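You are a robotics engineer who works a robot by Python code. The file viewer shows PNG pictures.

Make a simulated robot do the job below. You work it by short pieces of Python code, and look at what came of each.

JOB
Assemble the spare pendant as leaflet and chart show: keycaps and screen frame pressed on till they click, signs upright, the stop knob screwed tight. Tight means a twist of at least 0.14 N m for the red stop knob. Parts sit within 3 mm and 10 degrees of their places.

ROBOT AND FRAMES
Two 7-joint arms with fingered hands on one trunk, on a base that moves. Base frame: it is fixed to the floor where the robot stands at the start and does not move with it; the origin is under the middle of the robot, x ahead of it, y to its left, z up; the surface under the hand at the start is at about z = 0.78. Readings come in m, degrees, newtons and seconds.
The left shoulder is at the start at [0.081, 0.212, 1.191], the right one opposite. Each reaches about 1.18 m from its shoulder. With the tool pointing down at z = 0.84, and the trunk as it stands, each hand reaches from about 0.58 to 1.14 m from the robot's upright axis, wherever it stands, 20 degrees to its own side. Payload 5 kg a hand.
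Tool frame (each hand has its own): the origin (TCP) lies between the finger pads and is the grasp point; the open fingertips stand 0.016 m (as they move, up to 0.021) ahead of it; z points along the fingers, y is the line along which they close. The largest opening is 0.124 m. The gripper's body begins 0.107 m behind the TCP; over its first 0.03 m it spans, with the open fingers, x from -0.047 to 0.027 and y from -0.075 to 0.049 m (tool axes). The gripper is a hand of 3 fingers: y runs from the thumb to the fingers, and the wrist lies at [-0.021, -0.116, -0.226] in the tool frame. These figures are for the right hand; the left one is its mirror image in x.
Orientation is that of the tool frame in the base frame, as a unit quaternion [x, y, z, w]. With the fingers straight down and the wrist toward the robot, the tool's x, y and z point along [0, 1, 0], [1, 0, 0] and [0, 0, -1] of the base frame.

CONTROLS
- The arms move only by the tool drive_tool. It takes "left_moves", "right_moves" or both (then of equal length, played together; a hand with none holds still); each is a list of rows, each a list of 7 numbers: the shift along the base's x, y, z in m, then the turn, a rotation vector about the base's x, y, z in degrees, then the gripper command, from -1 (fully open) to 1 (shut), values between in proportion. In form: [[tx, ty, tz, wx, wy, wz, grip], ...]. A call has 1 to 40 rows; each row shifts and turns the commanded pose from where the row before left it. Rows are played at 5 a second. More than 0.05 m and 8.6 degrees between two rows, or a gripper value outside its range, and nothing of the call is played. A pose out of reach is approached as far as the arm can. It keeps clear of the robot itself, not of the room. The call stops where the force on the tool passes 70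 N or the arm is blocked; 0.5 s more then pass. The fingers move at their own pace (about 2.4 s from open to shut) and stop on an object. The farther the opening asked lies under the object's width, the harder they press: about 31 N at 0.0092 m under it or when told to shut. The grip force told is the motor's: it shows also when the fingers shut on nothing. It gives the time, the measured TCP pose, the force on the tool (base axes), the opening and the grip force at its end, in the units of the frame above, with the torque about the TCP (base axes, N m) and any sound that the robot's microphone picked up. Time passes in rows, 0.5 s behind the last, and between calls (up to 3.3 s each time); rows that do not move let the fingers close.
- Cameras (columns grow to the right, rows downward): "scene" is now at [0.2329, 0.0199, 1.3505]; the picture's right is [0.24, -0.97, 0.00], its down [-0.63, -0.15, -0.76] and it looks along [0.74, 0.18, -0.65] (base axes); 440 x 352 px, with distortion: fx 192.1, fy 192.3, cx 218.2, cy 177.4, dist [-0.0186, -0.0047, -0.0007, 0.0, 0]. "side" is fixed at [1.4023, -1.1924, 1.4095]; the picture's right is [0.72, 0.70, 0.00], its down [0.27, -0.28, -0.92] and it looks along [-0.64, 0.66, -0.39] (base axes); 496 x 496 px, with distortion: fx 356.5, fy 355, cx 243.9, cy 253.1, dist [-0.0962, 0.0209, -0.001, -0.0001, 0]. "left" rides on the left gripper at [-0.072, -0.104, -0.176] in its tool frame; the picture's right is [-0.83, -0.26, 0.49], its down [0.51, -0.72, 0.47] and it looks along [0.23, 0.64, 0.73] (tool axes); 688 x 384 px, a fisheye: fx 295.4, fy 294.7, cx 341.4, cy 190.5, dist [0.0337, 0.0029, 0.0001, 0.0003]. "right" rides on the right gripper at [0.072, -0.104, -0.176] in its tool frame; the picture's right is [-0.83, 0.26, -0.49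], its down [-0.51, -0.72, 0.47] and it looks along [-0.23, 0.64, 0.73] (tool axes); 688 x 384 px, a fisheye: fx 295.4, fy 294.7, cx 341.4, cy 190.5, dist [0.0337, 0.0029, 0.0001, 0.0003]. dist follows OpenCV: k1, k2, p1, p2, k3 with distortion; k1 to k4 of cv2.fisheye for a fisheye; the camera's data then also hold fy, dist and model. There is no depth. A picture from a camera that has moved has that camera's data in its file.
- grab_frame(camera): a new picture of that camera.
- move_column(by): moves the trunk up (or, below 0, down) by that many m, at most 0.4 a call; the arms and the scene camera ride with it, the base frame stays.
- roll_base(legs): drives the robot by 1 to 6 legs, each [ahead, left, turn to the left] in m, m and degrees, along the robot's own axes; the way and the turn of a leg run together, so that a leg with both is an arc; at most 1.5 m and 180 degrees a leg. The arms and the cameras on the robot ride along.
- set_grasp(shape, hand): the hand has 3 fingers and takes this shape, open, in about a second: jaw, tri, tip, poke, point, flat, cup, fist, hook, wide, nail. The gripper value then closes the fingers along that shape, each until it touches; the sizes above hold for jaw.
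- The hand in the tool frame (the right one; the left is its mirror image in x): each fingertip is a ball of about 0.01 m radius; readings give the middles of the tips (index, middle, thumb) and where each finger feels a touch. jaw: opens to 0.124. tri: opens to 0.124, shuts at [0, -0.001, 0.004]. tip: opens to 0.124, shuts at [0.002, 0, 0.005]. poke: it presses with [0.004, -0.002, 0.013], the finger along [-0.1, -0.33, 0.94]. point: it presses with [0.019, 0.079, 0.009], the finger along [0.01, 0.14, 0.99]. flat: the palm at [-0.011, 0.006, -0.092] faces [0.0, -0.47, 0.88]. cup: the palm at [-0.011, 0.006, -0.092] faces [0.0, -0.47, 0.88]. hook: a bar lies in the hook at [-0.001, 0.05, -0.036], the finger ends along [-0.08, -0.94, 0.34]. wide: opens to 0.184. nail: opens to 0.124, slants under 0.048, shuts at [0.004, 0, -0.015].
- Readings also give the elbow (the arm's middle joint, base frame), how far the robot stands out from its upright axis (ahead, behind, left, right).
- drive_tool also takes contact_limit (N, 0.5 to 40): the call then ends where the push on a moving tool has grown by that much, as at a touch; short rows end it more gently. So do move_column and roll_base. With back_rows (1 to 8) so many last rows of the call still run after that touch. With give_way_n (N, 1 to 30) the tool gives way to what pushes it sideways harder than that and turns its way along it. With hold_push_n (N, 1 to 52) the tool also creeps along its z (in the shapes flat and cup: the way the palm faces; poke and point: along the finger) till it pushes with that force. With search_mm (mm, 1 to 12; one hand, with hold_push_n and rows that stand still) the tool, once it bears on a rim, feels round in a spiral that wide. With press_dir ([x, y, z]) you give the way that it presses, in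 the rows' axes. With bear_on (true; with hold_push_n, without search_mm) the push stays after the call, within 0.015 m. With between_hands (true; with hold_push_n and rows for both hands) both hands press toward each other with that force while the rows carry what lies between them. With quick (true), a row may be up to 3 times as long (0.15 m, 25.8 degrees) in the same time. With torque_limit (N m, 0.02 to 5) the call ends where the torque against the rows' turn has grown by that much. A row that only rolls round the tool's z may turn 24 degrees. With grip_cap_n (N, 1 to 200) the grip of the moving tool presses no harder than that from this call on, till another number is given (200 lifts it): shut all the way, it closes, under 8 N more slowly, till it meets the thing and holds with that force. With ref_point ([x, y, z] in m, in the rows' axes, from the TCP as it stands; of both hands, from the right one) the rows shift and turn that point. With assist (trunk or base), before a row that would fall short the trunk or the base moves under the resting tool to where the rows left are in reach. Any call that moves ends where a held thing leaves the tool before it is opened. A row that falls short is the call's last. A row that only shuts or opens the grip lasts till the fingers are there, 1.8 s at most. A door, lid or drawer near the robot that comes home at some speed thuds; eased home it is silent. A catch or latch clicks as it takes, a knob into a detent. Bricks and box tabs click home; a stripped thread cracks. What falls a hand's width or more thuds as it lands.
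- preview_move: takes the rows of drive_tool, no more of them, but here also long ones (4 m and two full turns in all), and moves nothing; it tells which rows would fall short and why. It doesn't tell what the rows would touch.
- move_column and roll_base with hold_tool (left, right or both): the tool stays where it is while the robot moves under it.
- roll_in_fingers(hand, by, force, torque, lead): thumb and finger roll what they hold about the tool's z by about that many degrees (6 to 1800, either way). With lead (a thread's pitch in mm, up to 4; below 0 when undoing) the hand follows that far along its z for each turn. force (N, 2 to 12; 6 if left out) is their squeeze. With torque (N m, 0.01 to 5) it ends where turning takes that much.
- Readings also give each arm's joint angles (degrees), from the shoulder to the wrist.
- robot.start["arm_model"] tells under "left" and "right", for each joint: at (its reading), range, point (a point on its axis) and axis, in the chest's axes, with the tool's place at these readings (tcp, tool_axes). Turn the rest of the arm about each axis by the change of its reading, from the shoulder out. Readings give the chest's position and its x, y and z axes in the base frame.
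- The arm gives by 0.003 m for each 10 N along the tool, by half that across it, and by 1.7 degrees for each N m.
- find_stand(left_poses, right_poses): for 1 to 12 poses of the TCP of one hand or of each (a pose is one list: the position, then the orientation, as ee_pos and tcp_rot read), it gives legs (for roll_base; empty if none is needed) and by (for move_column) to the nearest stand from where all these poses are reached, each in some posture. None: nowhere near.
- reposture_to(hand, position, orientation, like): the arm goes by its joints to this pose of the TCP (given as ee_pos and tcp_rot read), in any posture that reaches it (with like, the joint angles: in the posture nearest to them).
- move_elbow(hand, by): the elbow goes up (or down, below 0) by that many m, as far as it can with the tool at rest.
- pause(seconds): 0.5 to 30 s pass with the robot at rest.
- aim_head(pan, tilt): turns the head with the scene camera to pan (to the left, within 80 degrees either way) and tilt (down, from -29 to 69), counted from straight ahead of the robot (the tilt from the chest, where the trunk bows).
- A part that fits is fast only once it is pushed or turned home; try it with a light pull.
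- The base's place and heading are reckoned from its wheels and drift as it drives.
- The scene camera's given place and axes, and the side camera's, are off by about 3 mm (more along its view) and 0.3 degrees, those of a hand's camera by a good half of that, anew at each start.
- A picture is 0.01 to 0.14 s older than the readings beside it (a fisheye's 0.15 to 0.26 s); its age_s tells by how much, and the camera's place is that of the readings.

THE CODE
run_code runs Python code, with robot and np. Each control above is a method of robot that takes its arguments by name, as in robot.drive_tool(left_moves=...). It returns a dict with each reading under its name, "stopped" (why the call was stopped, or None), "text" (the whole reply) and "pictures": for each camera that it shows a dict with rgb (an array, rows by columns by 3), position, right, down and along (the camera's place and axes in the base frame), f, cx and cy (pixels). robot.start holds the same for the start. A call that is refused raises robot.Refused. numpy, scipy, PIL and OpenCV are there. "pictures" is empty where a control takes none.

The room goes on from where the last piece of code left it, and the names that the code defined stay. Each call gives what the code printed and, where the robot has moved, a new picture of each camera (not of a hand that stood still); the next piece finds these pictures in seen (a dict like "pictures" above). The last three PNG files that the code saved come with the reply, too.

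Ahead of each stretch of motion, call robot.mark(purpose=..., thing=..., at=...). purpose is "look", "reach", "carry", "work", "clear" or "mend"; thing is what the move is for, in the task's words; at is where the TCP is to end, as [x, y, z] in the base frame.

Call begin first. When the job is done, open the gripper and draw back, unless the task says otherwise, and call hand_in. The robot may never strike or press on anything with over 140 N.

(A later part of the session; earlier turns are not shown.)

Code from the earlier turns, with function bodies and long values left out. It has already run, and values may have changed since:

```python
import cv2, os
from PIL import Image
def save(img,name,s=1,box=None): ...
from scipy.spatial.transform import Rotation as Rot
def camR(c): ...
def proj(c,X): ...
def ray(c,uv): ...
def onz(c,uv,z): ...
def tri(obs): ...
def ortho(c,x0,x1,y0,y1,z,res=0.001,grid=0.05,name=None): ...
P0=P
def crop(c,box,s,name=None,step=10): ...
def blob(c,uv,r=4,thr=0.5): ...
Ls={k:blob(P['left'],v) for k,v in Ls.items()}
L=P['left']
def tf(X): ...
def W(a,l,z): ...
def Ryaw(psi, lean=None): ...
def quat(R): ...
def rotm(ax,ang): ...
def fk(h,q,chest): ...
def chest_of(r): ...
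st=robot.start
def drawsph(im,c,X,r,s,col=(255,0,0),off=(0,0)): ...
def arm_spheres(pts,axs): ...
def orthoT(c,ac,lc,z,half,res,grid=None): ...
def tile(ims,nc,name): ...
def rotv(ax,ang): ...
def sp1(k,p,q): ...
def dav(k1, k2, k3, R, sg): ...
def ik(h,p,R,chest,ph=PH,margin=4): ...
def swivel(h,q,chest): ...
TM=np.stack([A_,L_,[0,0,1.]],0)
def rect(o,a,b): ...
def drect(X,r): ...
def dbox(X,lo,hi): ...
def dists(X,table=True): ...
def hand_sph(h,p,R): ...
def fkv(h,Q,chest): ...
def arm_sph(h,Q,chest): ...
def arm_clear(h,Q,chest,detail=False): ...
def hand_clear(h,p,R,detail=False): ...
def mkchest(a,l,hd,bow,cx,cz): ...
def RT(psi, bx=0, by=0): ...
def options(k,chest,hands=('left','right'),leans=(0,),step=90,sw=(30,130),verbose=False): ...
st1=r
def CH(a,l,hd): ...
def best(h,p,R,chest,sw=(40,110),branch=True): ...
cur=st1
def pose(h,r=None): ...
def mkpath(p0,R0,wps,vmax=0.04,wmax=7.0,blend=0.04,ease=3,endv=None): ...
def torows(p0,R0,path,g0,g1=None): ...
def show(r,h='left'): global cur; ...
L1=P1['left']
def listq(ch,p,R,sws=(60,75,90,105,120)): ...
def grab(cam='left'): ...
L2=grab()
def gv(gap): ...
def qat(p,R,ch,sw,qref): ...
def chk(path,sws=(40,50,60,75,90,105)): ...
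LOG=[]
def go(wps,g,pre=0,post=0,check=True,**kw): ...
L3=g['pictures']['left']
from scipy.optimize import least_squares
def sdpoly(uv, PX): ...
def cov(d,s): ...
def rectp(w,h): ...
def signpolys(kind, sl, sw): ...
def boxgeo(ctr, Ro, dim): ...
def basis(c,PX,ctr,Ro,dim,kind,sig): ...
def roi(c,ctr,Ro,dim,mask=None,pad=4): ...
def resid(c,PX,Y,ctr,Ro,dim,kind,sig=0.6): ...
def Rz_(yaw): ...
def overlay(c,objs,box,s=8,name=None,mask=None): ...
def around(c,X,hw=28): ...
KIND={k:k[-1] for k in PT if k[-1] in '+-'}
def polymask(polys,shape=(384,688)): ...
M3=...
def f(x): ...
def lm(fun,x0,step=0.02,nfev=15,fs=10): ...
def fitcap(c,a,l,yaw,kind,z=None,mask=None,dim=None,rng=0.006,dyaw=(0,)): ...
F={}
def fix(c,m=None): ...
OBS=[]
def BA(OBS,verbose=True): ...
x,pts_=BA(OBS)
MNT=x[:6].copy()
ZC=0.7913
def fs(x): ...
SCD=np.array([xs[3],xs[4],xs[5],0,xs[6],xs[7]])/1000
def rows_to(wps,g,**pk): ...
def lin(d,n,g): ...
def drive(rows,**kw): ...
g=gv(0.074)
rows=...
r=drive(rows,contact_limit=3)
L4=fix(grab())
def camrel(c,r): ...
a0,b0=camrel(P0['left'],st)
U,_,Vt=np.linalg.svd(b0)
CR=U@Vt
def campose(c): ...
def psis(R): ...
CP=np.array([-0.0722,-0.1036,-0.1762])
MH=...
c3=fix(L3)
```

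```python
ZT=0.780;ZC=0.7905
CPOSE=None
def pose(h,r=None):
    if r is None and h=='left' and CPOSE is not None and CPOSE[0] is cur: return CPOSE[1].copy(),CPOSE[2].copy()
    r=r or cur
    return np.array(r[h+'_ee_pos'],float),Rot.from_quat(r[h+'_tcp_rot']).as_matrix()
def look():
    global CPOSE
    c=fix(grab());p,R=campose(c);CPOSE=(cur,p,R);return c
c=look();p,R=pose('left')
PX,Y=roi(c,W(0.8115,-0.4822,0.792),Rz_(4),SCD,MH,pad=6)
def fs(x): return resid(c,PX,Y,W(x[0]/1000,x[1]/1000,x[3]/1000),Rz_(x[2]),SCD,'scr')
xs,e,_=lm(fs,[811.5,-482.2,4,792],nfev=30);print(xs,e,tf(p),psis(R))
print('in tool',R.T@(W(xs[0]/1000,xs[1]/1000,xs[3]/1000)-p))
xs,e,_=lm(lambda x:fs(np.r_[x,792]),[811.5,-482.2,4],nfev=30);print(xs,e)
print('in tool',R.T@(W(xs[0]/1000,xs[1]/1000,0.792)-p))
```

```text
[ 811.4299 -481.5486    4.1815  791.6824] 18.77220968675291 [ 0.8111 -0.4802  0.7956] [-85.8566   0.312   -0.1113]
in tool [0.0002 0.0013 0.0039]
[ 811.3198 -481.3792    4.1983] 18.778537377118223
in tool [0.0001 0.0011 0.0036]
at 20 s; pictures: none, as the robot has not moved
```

```python
p,R=pose('left')
d=R@np.array([0,0.0011,0])+np.array([0,0,0.0006])
robot.mark(purpose='reach',thing='screen',at=(p+d).tolist())
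r=drive([list(d)+[0,0,0,gv(0.064)],[0,0,0,0,0,0,1],[0,0,0,0,0,0,1]],grip_cap_n=10)
c=look();crop(c,(290,170,420,330),6,'a.png')
cL=fix(L)
for z in(0.818,0.825):
    print(z,[tf(onz(cL,uv,z))-[0.00365,-0.00267,0] for uv in((420.5,178.5),(448.5,191),(423,233),(395,217))])
p0,R0=pose('left')
wps=[(p0+[0,0,0.06],R0),(W(0.706,-0.197,0.885),RT(-90)),(W(0.706,-0.197,0.862),RT(-90))]
chk(mkpath(p0,R0,wps));chk([(W(0.706,-0.197,0.835),RT(-90))])
```

```text
t 21.3 stop: None | tcp [ 0.811  -0.4829  0.7961] psi -85.8 tilt y 0.1 x -0.0 F [-0.2412  0.3766  1.4   ] T [-0.04, -0.04, -0.02] gap 0.0532 grip 10.3
   q [ 39.3  39.4 -35.7  92.1  70.  -63.9 -42.3] sw 55 armclr 0.053 handclr 0.070 tips [[0.0006, 0.0355, 0.0049], [0.0133, -0.0042, -0.0618], [0.0, -0.0387, 0.0036]]
   >> left_mean force : [-0.07, -0.56, 1.25]
   >> left_touch : [[-0.0017, 0.0305, 0.0075], None, [0.0003, -0.0312, 0.0034]]
   >> right_mean force : [0.12, -0.17, 0.23]
   >> left joints allow a turn about the tool's z of : [150.0, -190.0]
0.818 [array([ 0.7259, -0.2298,  0.818 ]), array([ 0.6781, -0.2291,  0.818 ]), array([ 0.6769, -0.1619,  0.818 ]), array([ 0.7259, -0.1627,  0.818 ])]
0.825 [array([ 0.7218, -0.2271,  0.825 ]), array([ 0.6749, -0.2265,  0.825 ]), array([ 0.6737, -0.1606,  0.825 ]), array([ 0.7217, -0.1614,  0.825 ])]
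rows 13 hand min 0.059 at row 3 {'leaf': 0.059, 'leafb': 0.11, 'chart': 0.313, 'chartb': 0.359, 'wall': 0.087, 'toy': 0.485}
  sw 40 (0.028, 'chart', 12) noIK 0 qend [  6.  35.  19. 109.  73. -96. -65.]
  sw 50 (0.029, 'chart', 12) noIK 0 qend [  3.  42.  14. 109.  78. -88. -63.]
  sw 60 (0.034, 'chart', 7) noIK 0 qend [  1.  50.  10. 109.  84. -80. -62.]
  sw 75 (0.05, 'chart', 12) noIK 0 qend [ -1.  62.   3. 109.  92. -67. -61.]
  sw 90 (0.05, 'wall', 1) noIK 0 qend [ -0.  73.  -8. 109. 100. -54. -63.]
  sw 105 (0.051, 'wall', 0) noIK 0 qend [ 26.  84. -43. 109. 112. -42. -68.]
rows 1 hand min 0.075 at row 0 {'leaf': 0.164, 'leafb': 0.203, 'chart': 0.075, 'chartb': 0.117, 'wall': 0.169, 'toy': 0.723}
  sw 40 (0.022, 'chart', 0) noIK 0 qend [  6.  34.  18. 107.  72. -95. -68.]
  sw 50 (0.021, 'chart', 0) noIK 0 qend [  3.  41.  13. 107.  77. -87. -66.]
  sw 60 (0.023, 'chart', 0) noIK 0 qend [  1.  49.   8. 107.  82. -78. -64.]
  sw 75 (0.033, 'chart', 0) noIK 0 qend [ -1.  60.   0. 107.  91. -66. -63.]
  sw 90 (0.049, 'chart', 0) noIK 0 qend [  2.  72. -12. 107.  99. -53. -65.]
  sw 105 (0.06, 'chart', 0) noIK 0 qend [ 27.  82. -46. 107. 111. -41. -69.]
at 21 s; pictures: scene, left, side, a.png
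```

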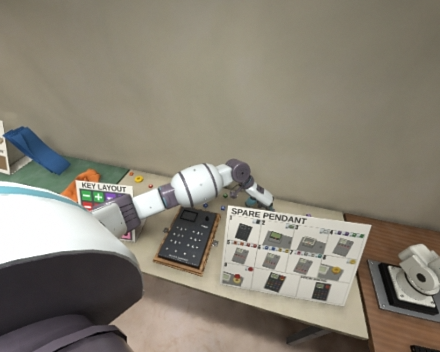

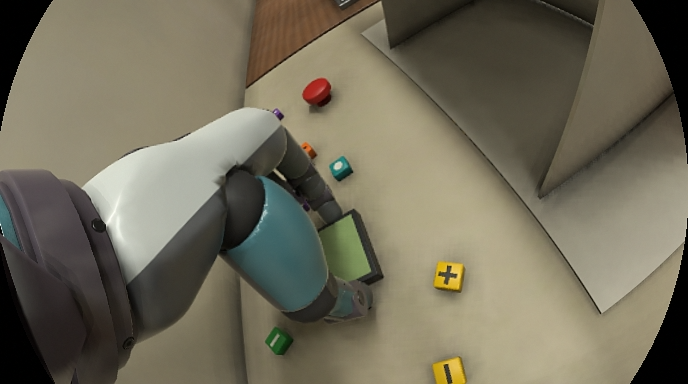

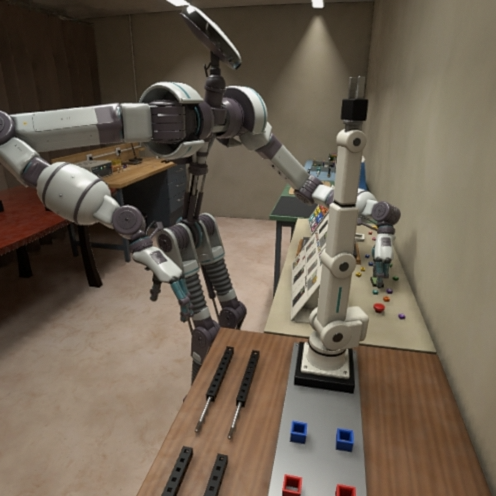

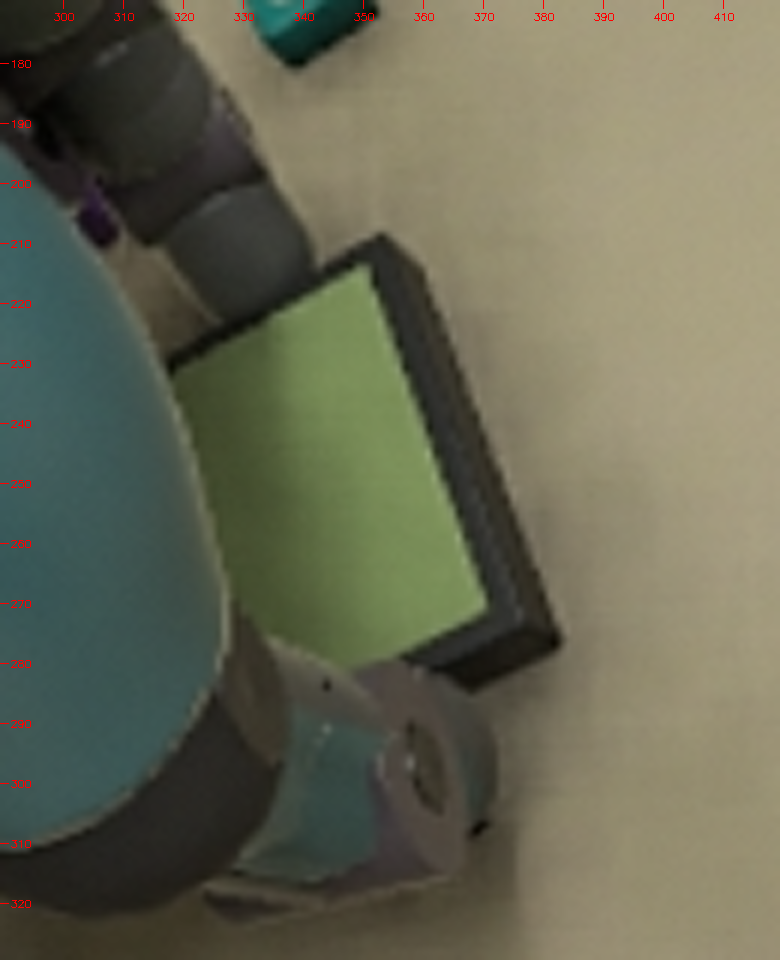

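```python
robot.mark(purpose='carry',thing='screen',at=W(0.700,-0.195,0.836).tolist())
p0,R0=pose('left')
r=go([(p0+[0,0,0.065],R0),(W(0.700,-0.195,0.885),RT(-90)),(W(0.700,-0.195,0.860),RT(-90))],1,vmax=0.035)
c=look();L5=c;print(tf(pose('left')[0]),psis(pose('left')[1]))
crop(c,(290,100,600,384),4,'a.png')
Image.fromarray(orthoT(c,0.64,-0.23,0.824,0.12,0.0002,0.01)).save('b.png')
```

```text
t 24.5 stop: None | tcp [ 0.6993 -0.1925  0.858 ] psi -89.9 tilt y -0.2 x 0.2 F [ 0.5501 -0.4443 -0.3   ] T [0.01, -0.01, 0.01] gap 0.0532 grip 9.4
   q [ -1.2  76.1  -9.5 109.7 102.8 -51.4 -63.9] sw 94 armclr 0.072 handclr 0.082 tips [[0.0006, 0.0355, 0.0049], [0.0129, -0.0035, -0.0709], [0.0, -0.0387, 0.0036]]
   >> left_touch : [[0.0, 0.0286, 0.0052], None, [-0.0002, -0.0314, 0.0052]]
   >> left joints allow a turn about the tool's z of : [150.0, -20.0]
[ 0.6992 -0.1935  0.8588] [-89.9751  -0.2435   0.169 ]
at 25 s; pictures: scene, left, side, a.png, b.png
```

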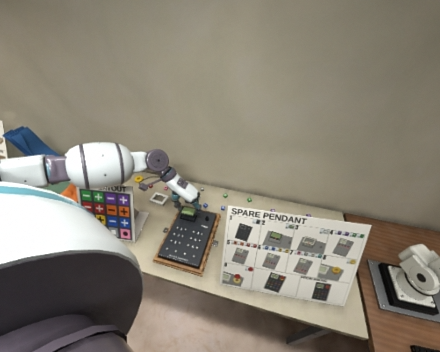

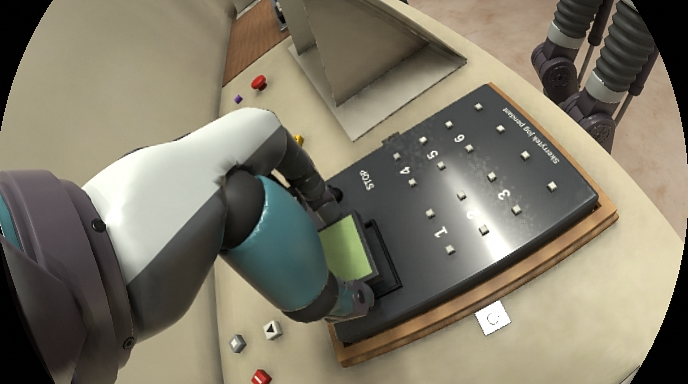

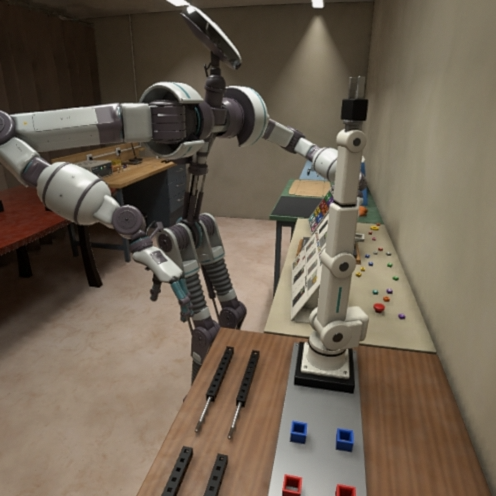

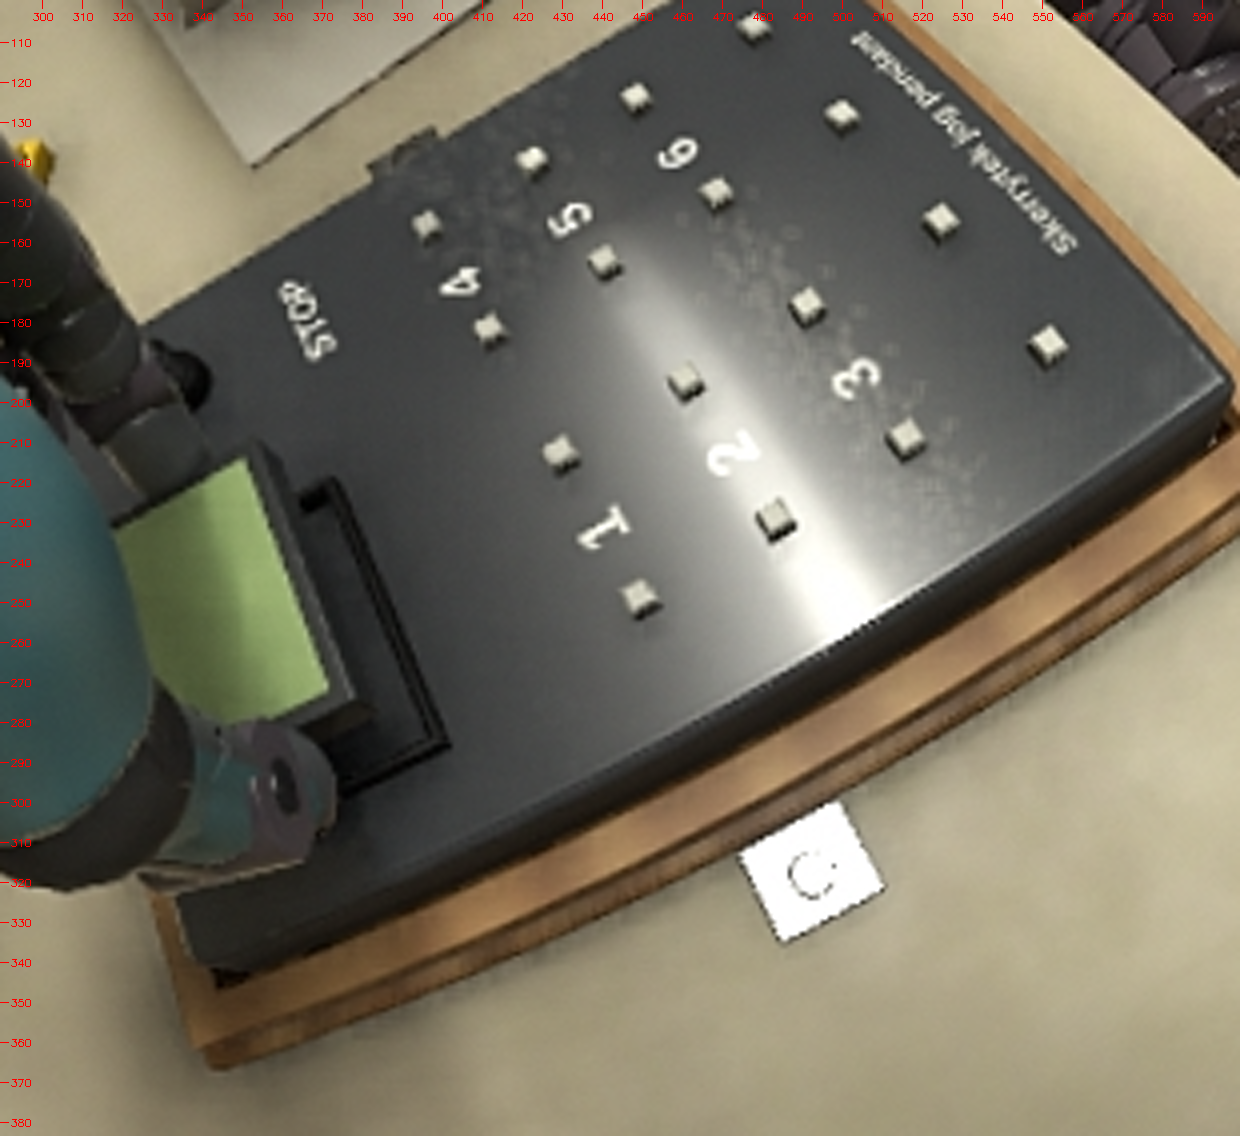

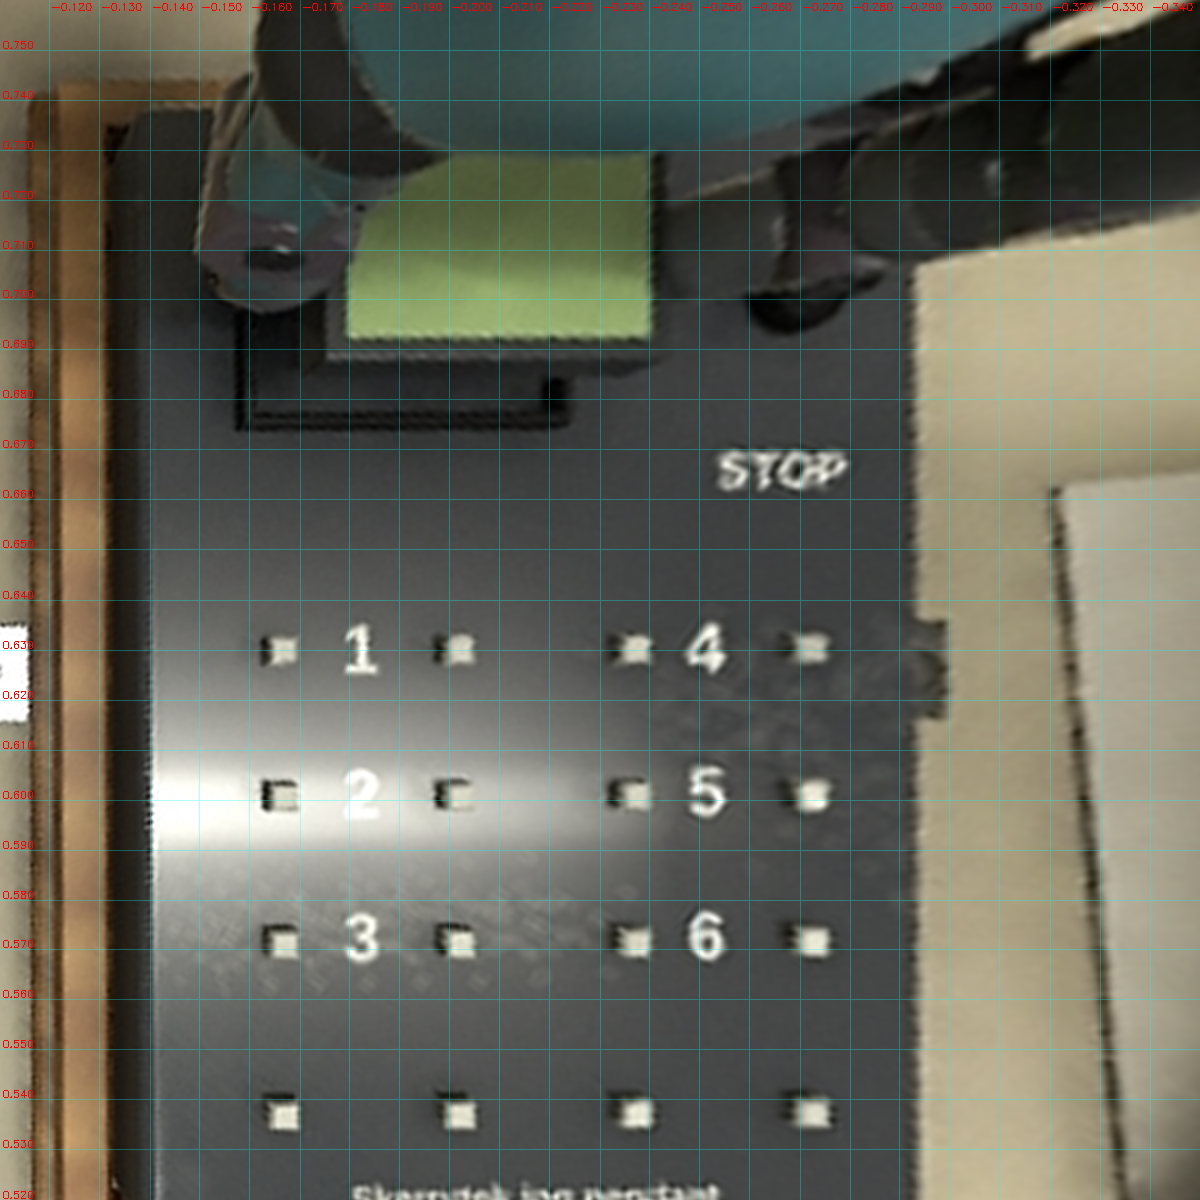

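```python
ROWA=np.array([0,-0.030,-0.060,-0.095]);COLL=np.array([0,-0.036,-0.072,-0.108])
PO=np.array([0.630,-0.168,0.820]);PYAW=0.0
def PW(x,y,z): return W(*PO)+Rz_(PYAW)@np.array([x,y,z])
def toP(X): return Rz_(PYAW).T@(X-W(*PO))
def stemW(i,j,dz=0): return PW(ROWA[i],COLL[j],dz)
STD=np.array([0.0052,0.0052,0.004,0,0,0])
def fitbox_uv(c,X,dim,kind,mask=None,pad=3,yaw=None):
    Ro=Rz_(PYAW if yaw is None else yaw)
    for it in range(2):
        PX,Y=roi(c,X,Ro,dim,mask,pad)
        if len(PX)<30: return None,99
        x,e,s=lm(lambda x:resid(c,PX,Y,X+W(x[0]/1000,x[1]/1000,0),Ro,dim,kind),[0,0],nfev=10)
        X=X+W(x[0]/1000,x[1]/1000,0)
    return proj(c,X),e
def movecam(c,x):
    Rn=Rot.from_rotvec(np.radians(x[3:])).as_matrix()@camR(c).T
    d=dict(c);d.update(position=np.asarray(c['position'])+x[:3]/1000,right=Rn[:,0],down=Rn[:,1],along=Rn[:,2]);return d
def pnp(c,X,UV,sig=0.15,sp=2.0,sr=0.25):
    X=np.array(X);UV=np.array(UV)
    s=least_squares(lambda x:np.r_[((proj(movecam(c,x),X)-UV)/sig).ravel(),x[:3]/sp,x[3:]/sr],np.zeros(6),loss='soft_l1')
    c2=movecam(c,s.x);return c2,s.x,np.linalg.norm(proj(c2,X)-UV,axis=1)
ks=[(i,j) for i in range(4) for j in range(4)]
uv5={k:fitbox_uv(L5,stemW(*k),STD,None)[0] for k in ks}
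for k in ks: print(k,tf(onz(L5,uv5[k],0.820)))
c2,xx,er=pnp(L5,[stemW(*k) for k in ks],[uv5[k] for k in ks],sp=5,sr=1);print(TM@xx[:3],TM@xx[3:],er)
uv0={k:fitbox_uv(cL,onz(cL,Ls[k],0.82),STD,None)[0] for k in ks}
c0,xx,er=pnp(cL,[stemW(*k) for k in ks],[uv0[k] for k in ks],sp=8,sr=1);print(TM@xx[:3],TM@xx[3:],er)
rs=[roi(c2,stemW(*k),Rz_(0),STD,None,3) for k in ks]
print(lm(lambda x:np.concatenate([resid(c2,*rs[n],stemW(*k)+W(x[2]/1000,x[3]/1000,0),Rz_(0),np.array([x[0],x[0],x[1],0,0,0])/1000,None) for n,k in enumerate(ks)]),[5.2,4,0,0])[:2])
overlay(c2,[(stemW(*k),Rz_(0),STD,None) for k in ks],(380,95,570,265),6,'a.png')
def bright(im,g=2.2): return (255*np.clip(im/255*g,0,1)**0.8).astype(np.uint8)
cb=dict(c2);cb['rgb']=bright(c2['rgb'],3);crop(cb,(325,195,415,310),9,'b.png')
cb=dict(c0);cb['rgb']=bright(c0['rgb'],2.5);crop(cb,(385,138,465,240),10,'c.png')
```

```text
(0, 0) [ 0.6299 -0.1682  0.82  ]
(0, 1) [ 0.6301 -0.2042  0.82  ]
(0, 2) [ 0.6302 -0.2401  0.82  ]
(0, 3) [ 0.6303 -0.2757  0.82  ]
(1, 0) [ 0.6    -0.1682  0.82  ]
(1, 1) [ 0.6001 -0.2039  0.82  ]
(1, 2) [ 0.6003 -0.24    0.82  ]
(1, 3) [ 0.6002 -0.2761  0.82  ]
(2, 0) [ 0.5699 -0.1684  0.82  ]
(2, 1) [ 0.57   -0.2043  0.82  ]
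(2, 2) [ 0.5703 -0.2402  0.82  ]
(2, 3) [ 0.5704 -0.2763  0.82  ]
(3, 0) [ 0.5349 -0.1686  0.82  ]
(3, 1) [ 0.5352 -0.2044  0.82  ]
(3, 2) [ 0.5355 -0.2404  0.82  ]
(3, 3) [ 0.5355 -0.2763  0.82  ]
[0.4377 0.7045 0.0009] [-0.1248 -0.0003 -0.2352] [0.0673 0.1338 0.1261 0.1191 0.143  0.2991 0.0721 0.1618 0.0513 0.0805 0.0616 0.1305 0.0897 0.0407 0.1437 0.0314]
[-2.7886  6.8473 -2.3176] [-0.2695  0.3253 -0.276 ] [0.0413 0.0811 0.0895 0.0843 0.2089 0.1774 0.1738 0.1026 0.099  0.0686 0.057  0.043  0.0625 0.083  0.0505 0.0385]
(array([ 5.2715,  5.0097, -0.0124, -0.0524]), np.float64(10.274325176634521))
at 25 s; pictures: a.png, b.png, c.png
```

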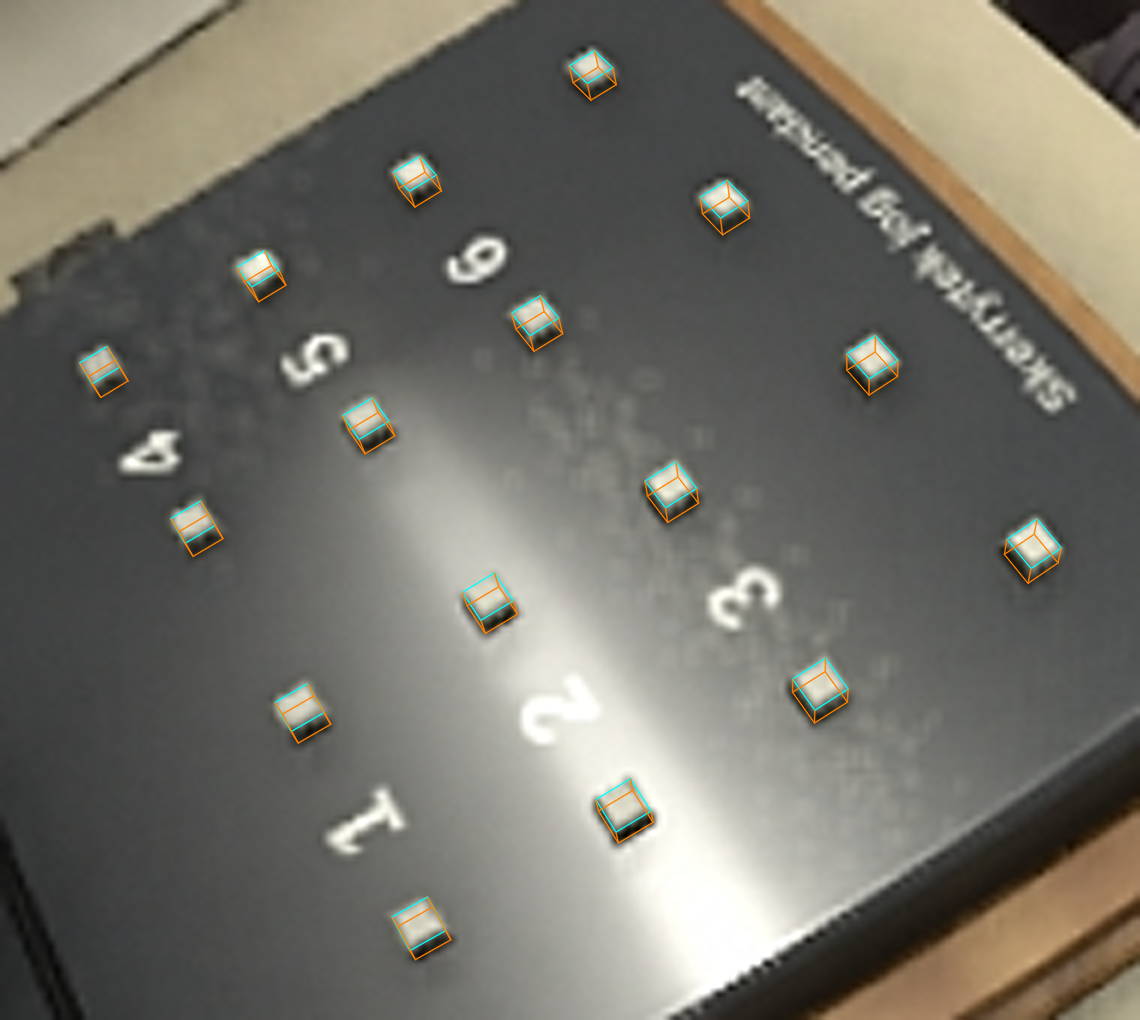

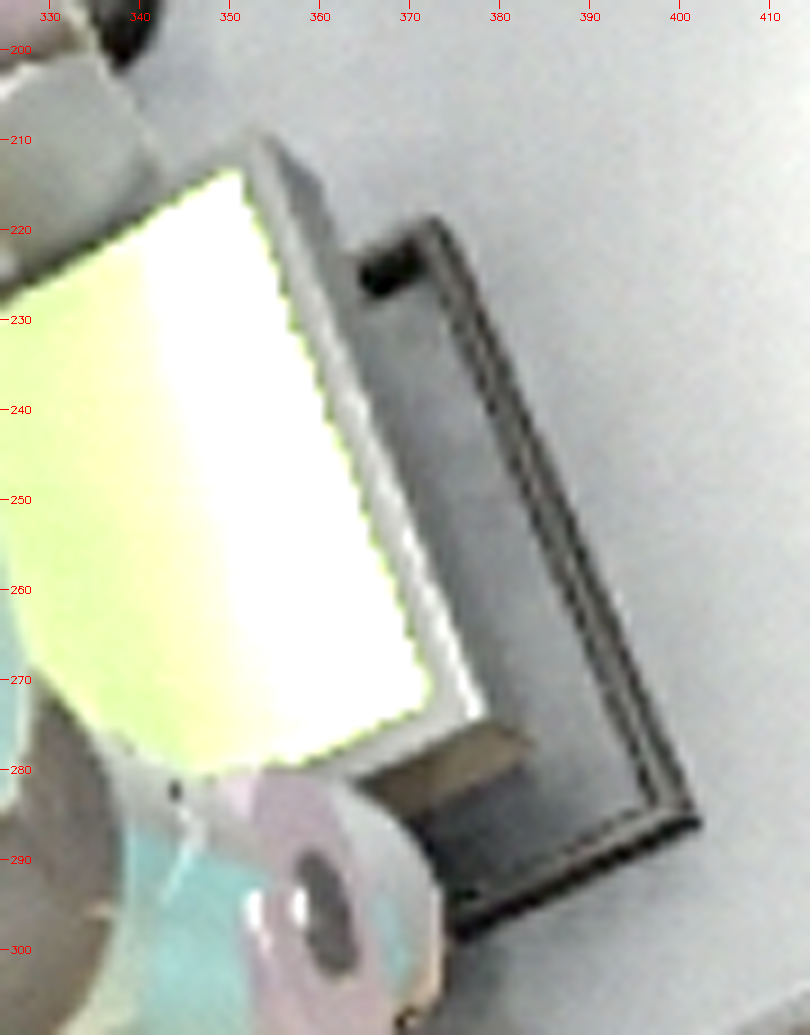

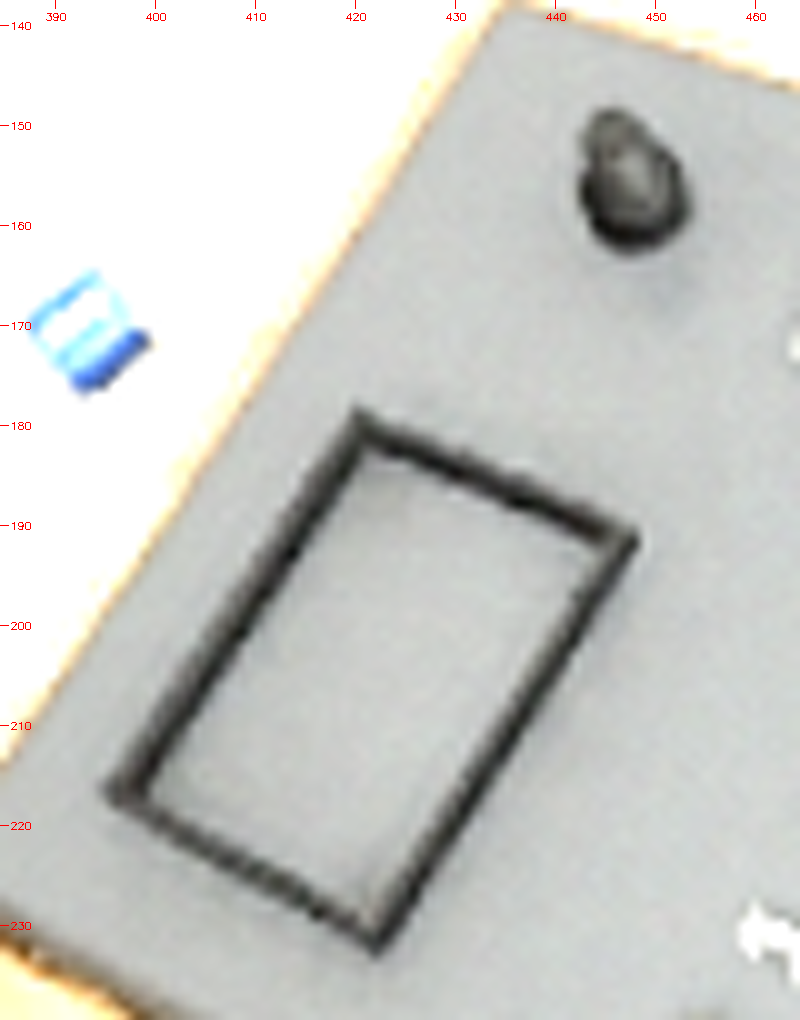

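```python
STD=np.array([0.0052,0.0052,0.005,0,0,0]);ZP=0.815
def ringbasis(c,PX,ctr,Ro,wx,wy,h,t,sig=0.6,hin=None):
    # a hollow rectangular rim; ctr = centre of its top
    T,B=boxgeo(ctr,Ro,(wx,wy,h,0));Ti,Bi=boxgeo(ctr,Ro,(wx-2*t,wy-2*t,h if hin is None else hin,0))
    ut,ub,uti,ubi=[proj(c,X) for X in(T,B,Ti,Bi)]
    allp=np.r_[ut,ub];hull=allp[cv2.convexHull(allp.astype(np.float32),returnPoints=False)[:,0]]
    sil=cov(sdpoly(hull,PX),sig);top=cov(sdpoly(ut,PX),sig);di=sdpoly(uti,PX);hole=cov(di,sig);floor=cov(np.minimum(di,sdpoly(ubi,PX)),sig)
    m=PX.mean(0);x=(PX-m)/30;bg=1-sil
    return np.stack([bg,bg*x[:,0],bg*x[:,1],sil-top,top-hole,hole-floor,floor,floor*x[:,0],floor*x[:,1]],1)
def lsq(Bm,Y):
    co=np.linalg.solve(Bm.T@Bm+1e-3*np.eye(Bm.shape[1]),Bm.T@Y);return (Bm@co-Y).ravel()
M5=polymask([[(0,100),(330,190),(356,205),(364,218),(387,279),(372,286),(376,300),(372,315),(300,330),(0,384)]])
D0=np.array([0.045,0.065,0.004,0,0,0]);pc0=W(0.700,-0.194,0.819)
r5=roi(c2,pc0,Rz_(0),D0,M5,5);r0=roi(c0,pc0,Rz_(0),D0,None,4)
def fp(x):
    ctr=W(x[0]/1000,x[1]/1000,ZP+x[4]/1000)
    return np.r_[lsq(ringbasis(c2,r5[0],ctr,Rz_(0),*(x[2:6]/1000)),r5[1]),lsq(ringbasis(c0,r0[0],ctr,Rz_(0),*(x[2:6]/1000)),r0[1])]
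xp,e,_=lm(fp,[700,-194,45,65,4,2],nfev=40,fs=4);print(xp,e)
def ringobjs(ctr,Ro,wx,wy,h,t): return [(ctr,Ro,np.array([wx,wy,h,0,0,0]),None),(ctr,Ro,np.array([wx-2*t,wy-2*t,h,0,0,0]),None)]
POCK=W(xp[0]/1000,xp[1]/1000,ZP+xp[4]/1000)
# screen in hand
p,R=campose(L5)
def toolfrom(c):
    # tool pose that belongs to a mount-corrected camera
    Rn=camR(c).T@Rot.from_rotvec(np.radians(MNT[3:])).as_matrix().T;pos=np.asarray(c['position'])-Rn@MNT[:3]/1000
    R=Rn@CR.T;return pos-R@CP,R
p,R=toolfrom(c2);print(tf(p),psis(R))
MS=polymask([[(0,100),(270,105),(330,180),(343,213),(312,230),(320,240),(331,268),(340,277),(363,278),(375,292),(375,312),(335,326),(300,328),(0,384)]])
X0=p+R@np.array([0,0,0.004]);PX,Y=roi(c2,X0,Rz_(0),SCD,MS,pad=2)
def objR(x): return Rz_(x[0])@rotm([0,1,0],np.radians(x[1]))@rotm([1,0,0],np.radians(x[2]))
def fs(x): return np.r_[resid(c2,PX,Y,p+R@x[:3]/1000,objR(x[3:6]),SCD,'scr'),(x[2]-4.2)*100,x[5]*30,x[4]*5]
xs,e,_=lm(fs,[0,0,4,0,0,0],nfev=30);print(xs,e);Xs=p+R@xs[:3]/1000;print(tf(Xs))
cb=dict(c2);cb['rgb']=bright(c2['rgb'],1.8);overlay(cb,ringobjs(POCK,Rz_(0),*(xp[2:6]/1000))+[(Xs,objR(xs[3:6]),SCD,'scr')],(305,195,415,310),9,'b.png',MS)
cb=dict(c0);cb['rgb']=bright(c0['rgb'],2.5);overlay(cb,ringobjs(POCK,Rz_(0),*(xp[2:6]/1000)),(385,168,465,240),10,'c.png')
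```

```text
[ 699.0662 -193.3498   46.6175   66.9473    4.542     3.1152] 4.990773977025374
[ 0.6992 -0.1935  0.859 ] [-90.2103  -0.243    0.0441]
[-1.8786 -2.3201  6.52   -0.0591 17.5523 -0.3912] 22.517610943811217
[ 0.6973 -0.1912  0.8525]
at 25 s; pictures: b.png, c.png
```

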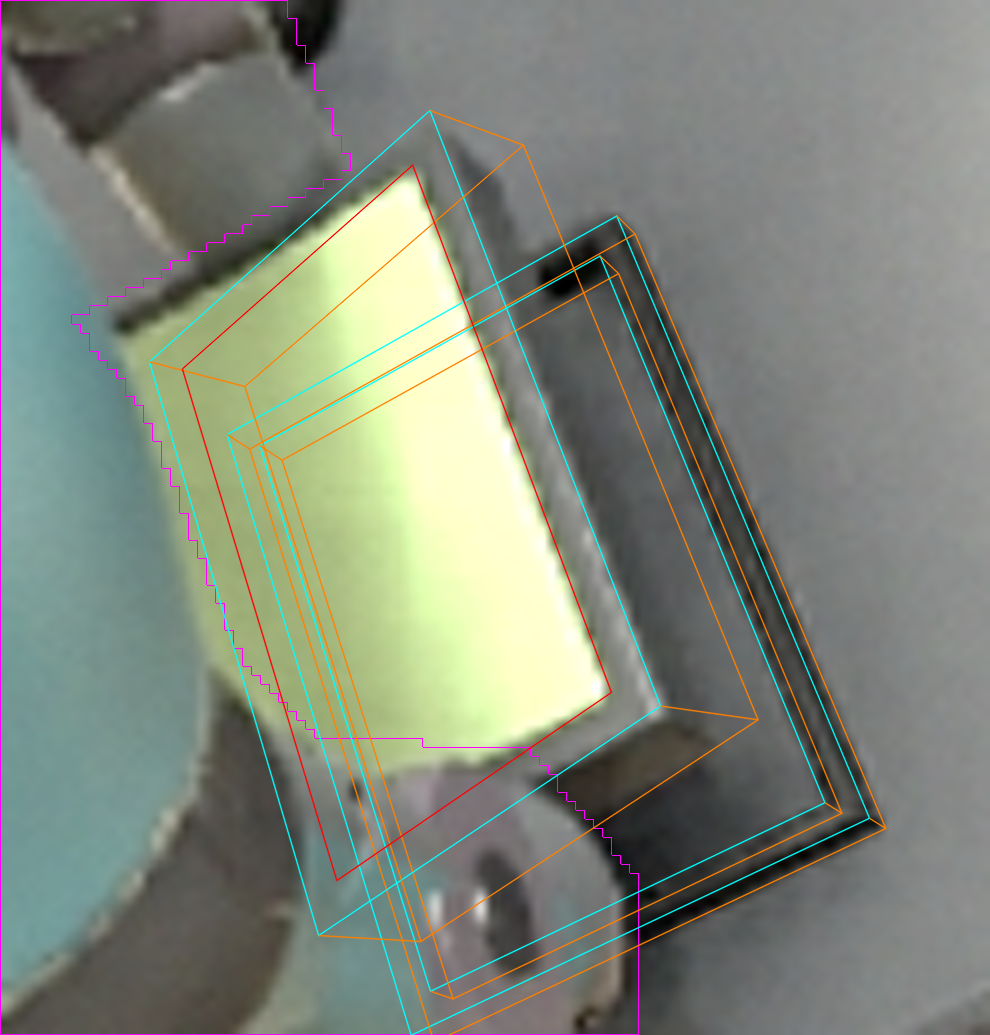

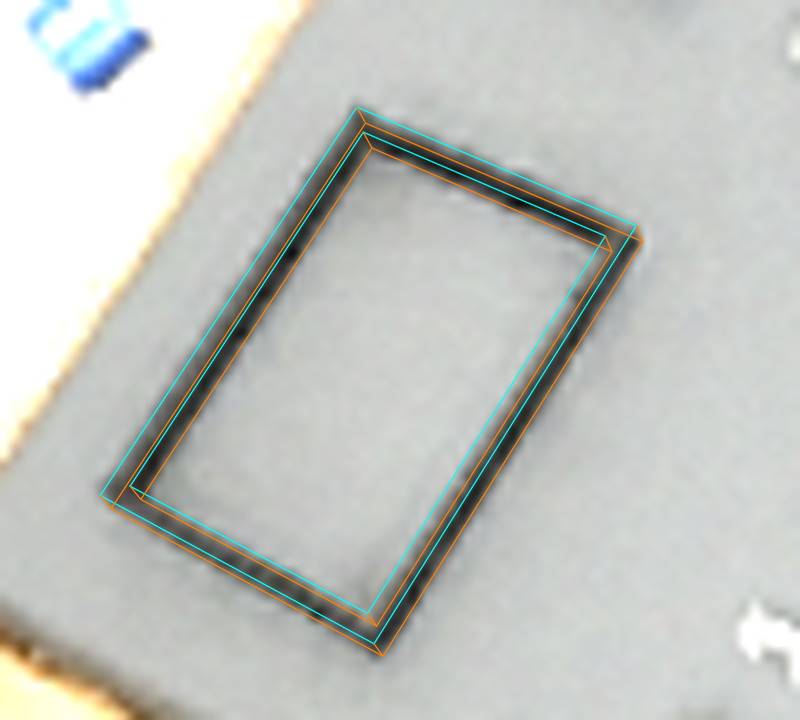

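```python
def resid2(c,PX,Y,ctr,Ro,dim,kind,sig=0.6,deg=2):
    Bm=basis(c,PX,ctr,Ro,dim,kind,sig);m=PX.mean(0);x=(PX-m)/(PX.std(0).mean()*2)
    mon=[x[:,0],x[:,1]]+([x[:,0]**2,x[:,0]*x[:,1],x[:,1]**2] if deg>=2 else [])+([x[:,0]**3,x[:,0]**2*x[:,1],x[:,0]*x[:,1]**2,x[:,1]**3] if deg>=3 else [])
    ex=[Bm[:,4]*t for t in mon[:2]]+[Bm[:,5]*t for t in (mon if kind=='scr' else mon[:2])]
    return lsq(np.c_[Bm,np.stack(ex,1)],Y)
SCD=np.array([0.0385,0.0583,0.012,0,0.0519,0.0318])
X0=p+R@np.array([0,0,0.004]);PX,Y=roi(c2,X0,Rz_(0),SCD,MS,pad=2)
def fs(x): return np.r_[resid2(c2,PX,Y,p+R@x[:3]/1000,objR(x[3:6]),SCD,'scr',deg=3),(x[2]-4.2)*100,x[5]*30,x[4]*5]
xs,e,_=lm(fs,[0,-1,4,0,0,0],nfev=30);print(xs,e);Xs=p+R@xs[:3]/1000;print(tf(Xs),'bottom',tf(Xs-objR(xs[3:6])[:,2]*0.012))
cb=dict(c2);cb['rgb']=bright(c2['rgb'],1.5);overlay(cb,[(Xs,objR(xs[3:6]),SCD,'scr')],(305,195,415,310),9,'b.png',MS)
```

```text
[-1.2398 -3.647   0.4057  0.4965 -0.7202  1.6589] 7.821198139230636
[ 0.698  -0.1898  0.8586] bottom [ 0.6981 -0.1895  0.8466]
at 25 s; pictures: b.png
```

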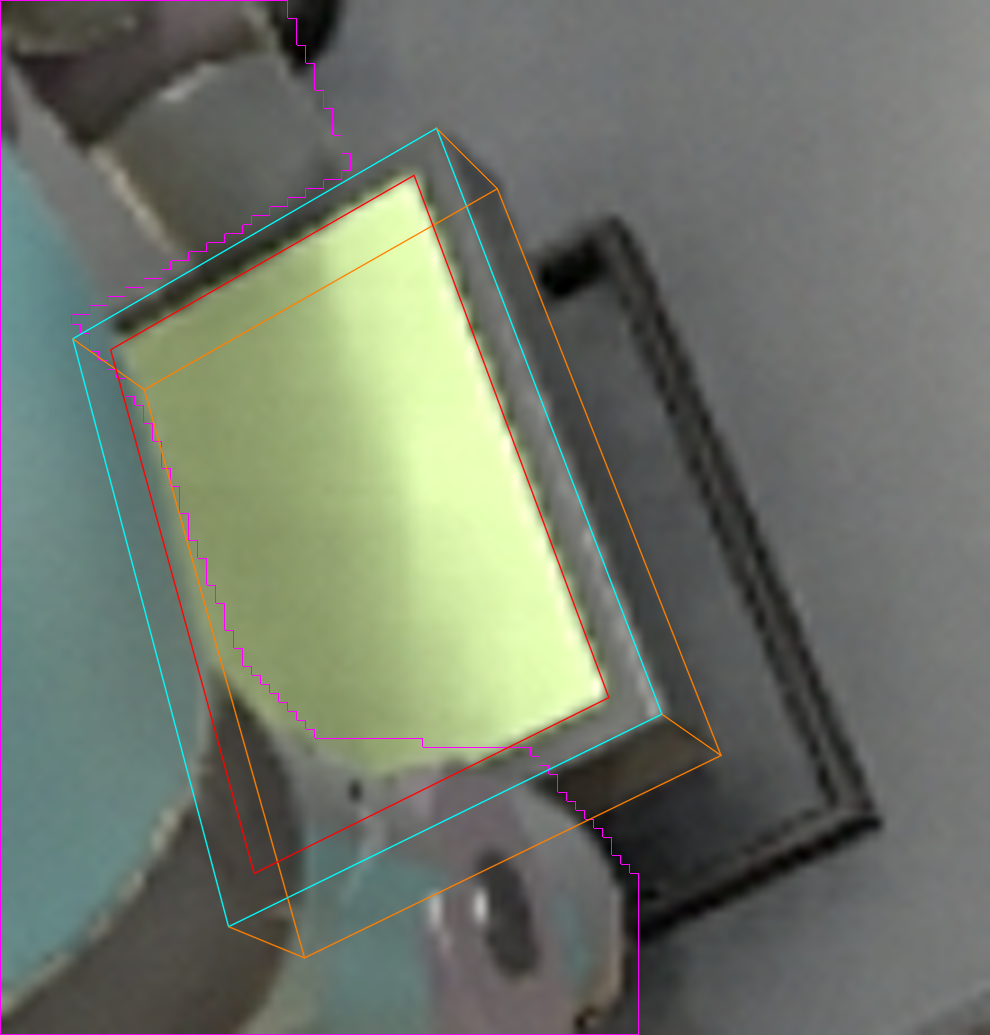

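```python
def lmp(fun,prior,x0,step=0.02,nfev=25,fs=10):
    # image residuals robust, priors plain
    def f(x):
        r=fun(x);return np.r_[np.sign(r)*fs*np.sqrt(2*(np.sqrt(1+(r/fs)**2)-1)),prior(x)]
    x0=np.array(x0,float);E=np.eye(len(x0))*step
    s=least_squares(lambda d:f(x0+d),np.zeros(len(x0)),jac=lambda d:np.stack([(f(x0+d+e)-f(x0+d-e))/(2*step) for e in E],1),max_nfev=nfev)
    return x0+s.x,np.sqrt(np.mean(fun(x0+s.x)**2))
for nm,cc,mk,yw in(('L4',L4,MH,4.2),('L5',c2,MS,0.3)):
    p_,R_t=toolfrom(cc);PX,Y=roi(cc,p_+R_t@np.array([0,0,0.0036]),Rz_(yw),SCD,mk,pad=2)
    f=lambda x:resid2(cc,PX,Y,p_+R_t@x[:3]/1000,objR(x[3:6]),SCD,'scr',deg=3)
    print(nm,'free',lmp(f,lambda x:[0],[0,0,3.6,yw,0,0]))
    print(nm,'fixed z',lmp(f,lambda x:[(x[2]-(3.6 if nm=='L4' else 4.2))*1000],[0,0,3.6,yw,0,0]))
    f=lambda x:resid2(cc,PX,Y,p_+R_t@np.r_[x[:2],3.6 if nm=='L4' else 4.2]/1000,objR([x[2],x[7],0]),np.array([x[3]+20,x[3]+40,x[4],0,x[5]+20,x[5]])/1000*[1,1,1,1,1,1],'scr',deg=3)
    print(nm,'dims',lmp(f,lambda x:[x[6]],[0,0,yw,18.4,12,32,0,0]))
tile([crop(L4,(310,195,395,295),7),crop(L5,(310,195,395,295),7)],2,'a.png')
```

```text
L4 free (array([-0.8998, -0.4568,  0.4713,  4.567 , -0.3415,  1.7609]), np.float64(5.427209457047034))
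L4 fixed z (array([ 0.0866,  1.3159,  3.5977,  4.0825, -0.3028,  0.2391]), np.float64(5.5333922494209515))
L4 dims (array([ 0.0861,  1.3384,  4.1409, 18.728 , 12.5483, 31.7086,  0.    , -0.5861]), np.float64(5.338220980251841))
L5 free (array([ -8.4297, -17.1001, -23.691 ,   2.7742,  -3.7153,  12.1654]), np.float64(6.267016407766471))
L5 fixed z (array([-0.1224, -1.5582,  4.1984,  0.0093, -0.0478, -0.2288]), np.float64(6.853092247120187))
L5 dims (array([-0.052 , -1.4951,  0.0149, 19.6073, 17.1273, 31.8768,  0.    ,  0.2621]), np.float64(6.242033037152264))
at 25 s; pictures: a.png
```

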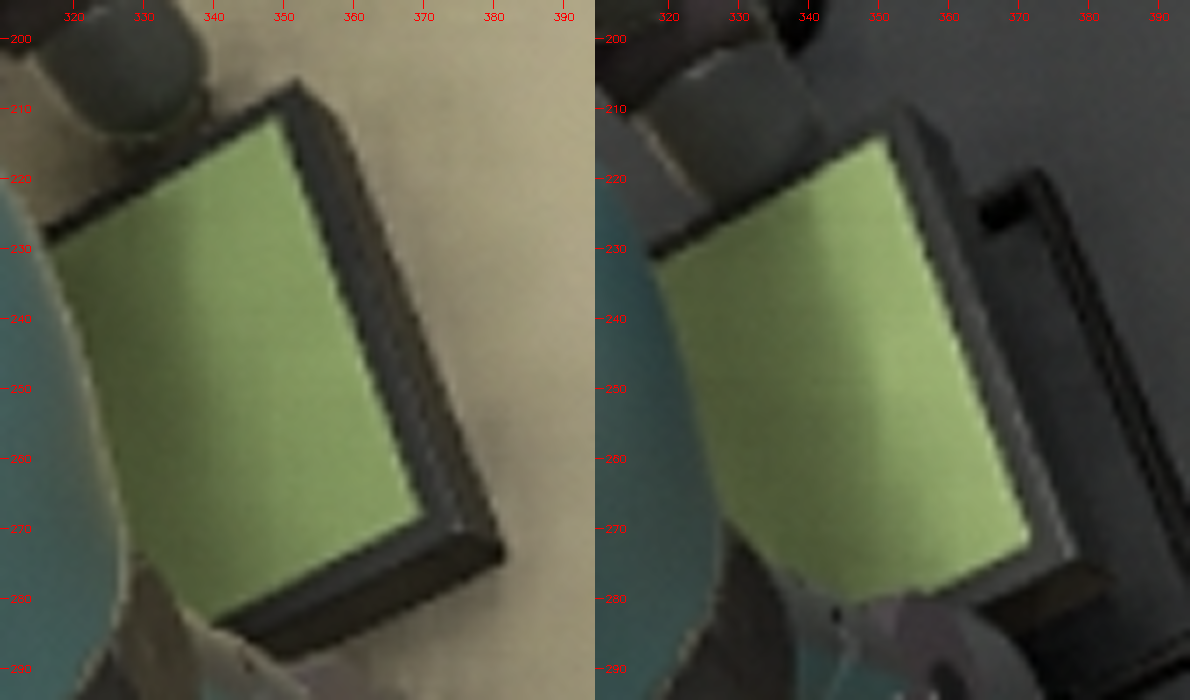

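```python
p,R=toolfrom(c2);Xs=p+R@np.array([-0.0001,-0.00155,0.0042]);d=POCK-Xs;print(tf(Xs),tf(d))
dxy=np.array([d[0],d[1],0])
rows=lin(dxy+[0,0,-0.010],2,1)+lin([0,0,-0.010],2,1)+lin([0,0,-0.010],10,1)
r=drive(rows,contact_limit=3)
def locate(c,keys=None,mask=None,verbose=True,init=None):
    keys=ks if keys is None else keys;X=[];UV=[]
    c1=c if init is None else init
    for it in range(2):
        X=[];UV=[]
        for k in keys:
            u=proj(c1,stemW(*k))
            if not(8<u[0]<680 and 8<u[1]<376) or (mask is not None and mask[int(u[1]),int(u[0])]): continue
            uv,e=fitbox_uv(c1,stemW(*k),STD,None,mask)
            if uv is not None: X.append(stemW(*k));UV.append(uv)
        c1,xx,er=pnp(c,X,UV)
    if verbose: print('pnp n',len(X),'shift',TM@xx[:3],'rot',TM@xx[3:],'err med %.2f max %.2f'%(np.median(er),er.max()))
    return c1
c=locate(look());p,R=toolfrom(c);print(tf(p),psis(R))
cb=dict(c);cb['rgb']=bright(c['rgb'],2);overlay(cb,[(POCK+[0,0,0.0075],Rz_(0),SCD,'scr')],(305,195,415,310),9,'b.png')
crop(cb,(305,195,415,310),9,'a.png')
```

```text
[ 0.6991 -0.1919  0.8548] [-0.     -0.0014 -0.0353]
t 27.1 stop: stopped in row 10 (left hand): the force on the tool changed by as much as was asked; the commanded pose now lies on the row's line, as far along as the tool got | tcp [ 0.6993 -0.1942  0.8345] psi -89.9 tilt y -0.3 x 0.2 F [-0.3271  0.4278  1.3   ] T [-0.03, 0.0, 0.03] gap 0.0533 grip 9.8
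   q [  0.5  73.4 -11.7 108.  100.6 -51.9 -64.7] sw 92 armclr 0.051 handclr 0.075 tips [[0.0005, 0.0345, 0.005], [0.0129, -0.0035, -0.0709], [0.0003, -0.0404, 0.0038]]
   >> left_touch : [[0.0002, 0.0292, 0.0048], None, [-0.0001, -0.032, 0.0052]]
   >> left joints allow a turn about the tool's z of : [150.0, -30.0]
   >> stopped in row 10 (left hand) : the force on the tool changed by as much as was asked; the commanded pose now lies on the row's line, as far along as the tool got
pnp n 16 shift [-0.4663  0.988  -1.0141] rot [ 0.0142  0.0135 -0.2607] err med 0.08 max 0.22
[ 0.6988 -0.194   0.8341] [-90.1315  -0.3139   0.1522]
at 27 s; pictures: scene, left, side, b.png, a.png
```

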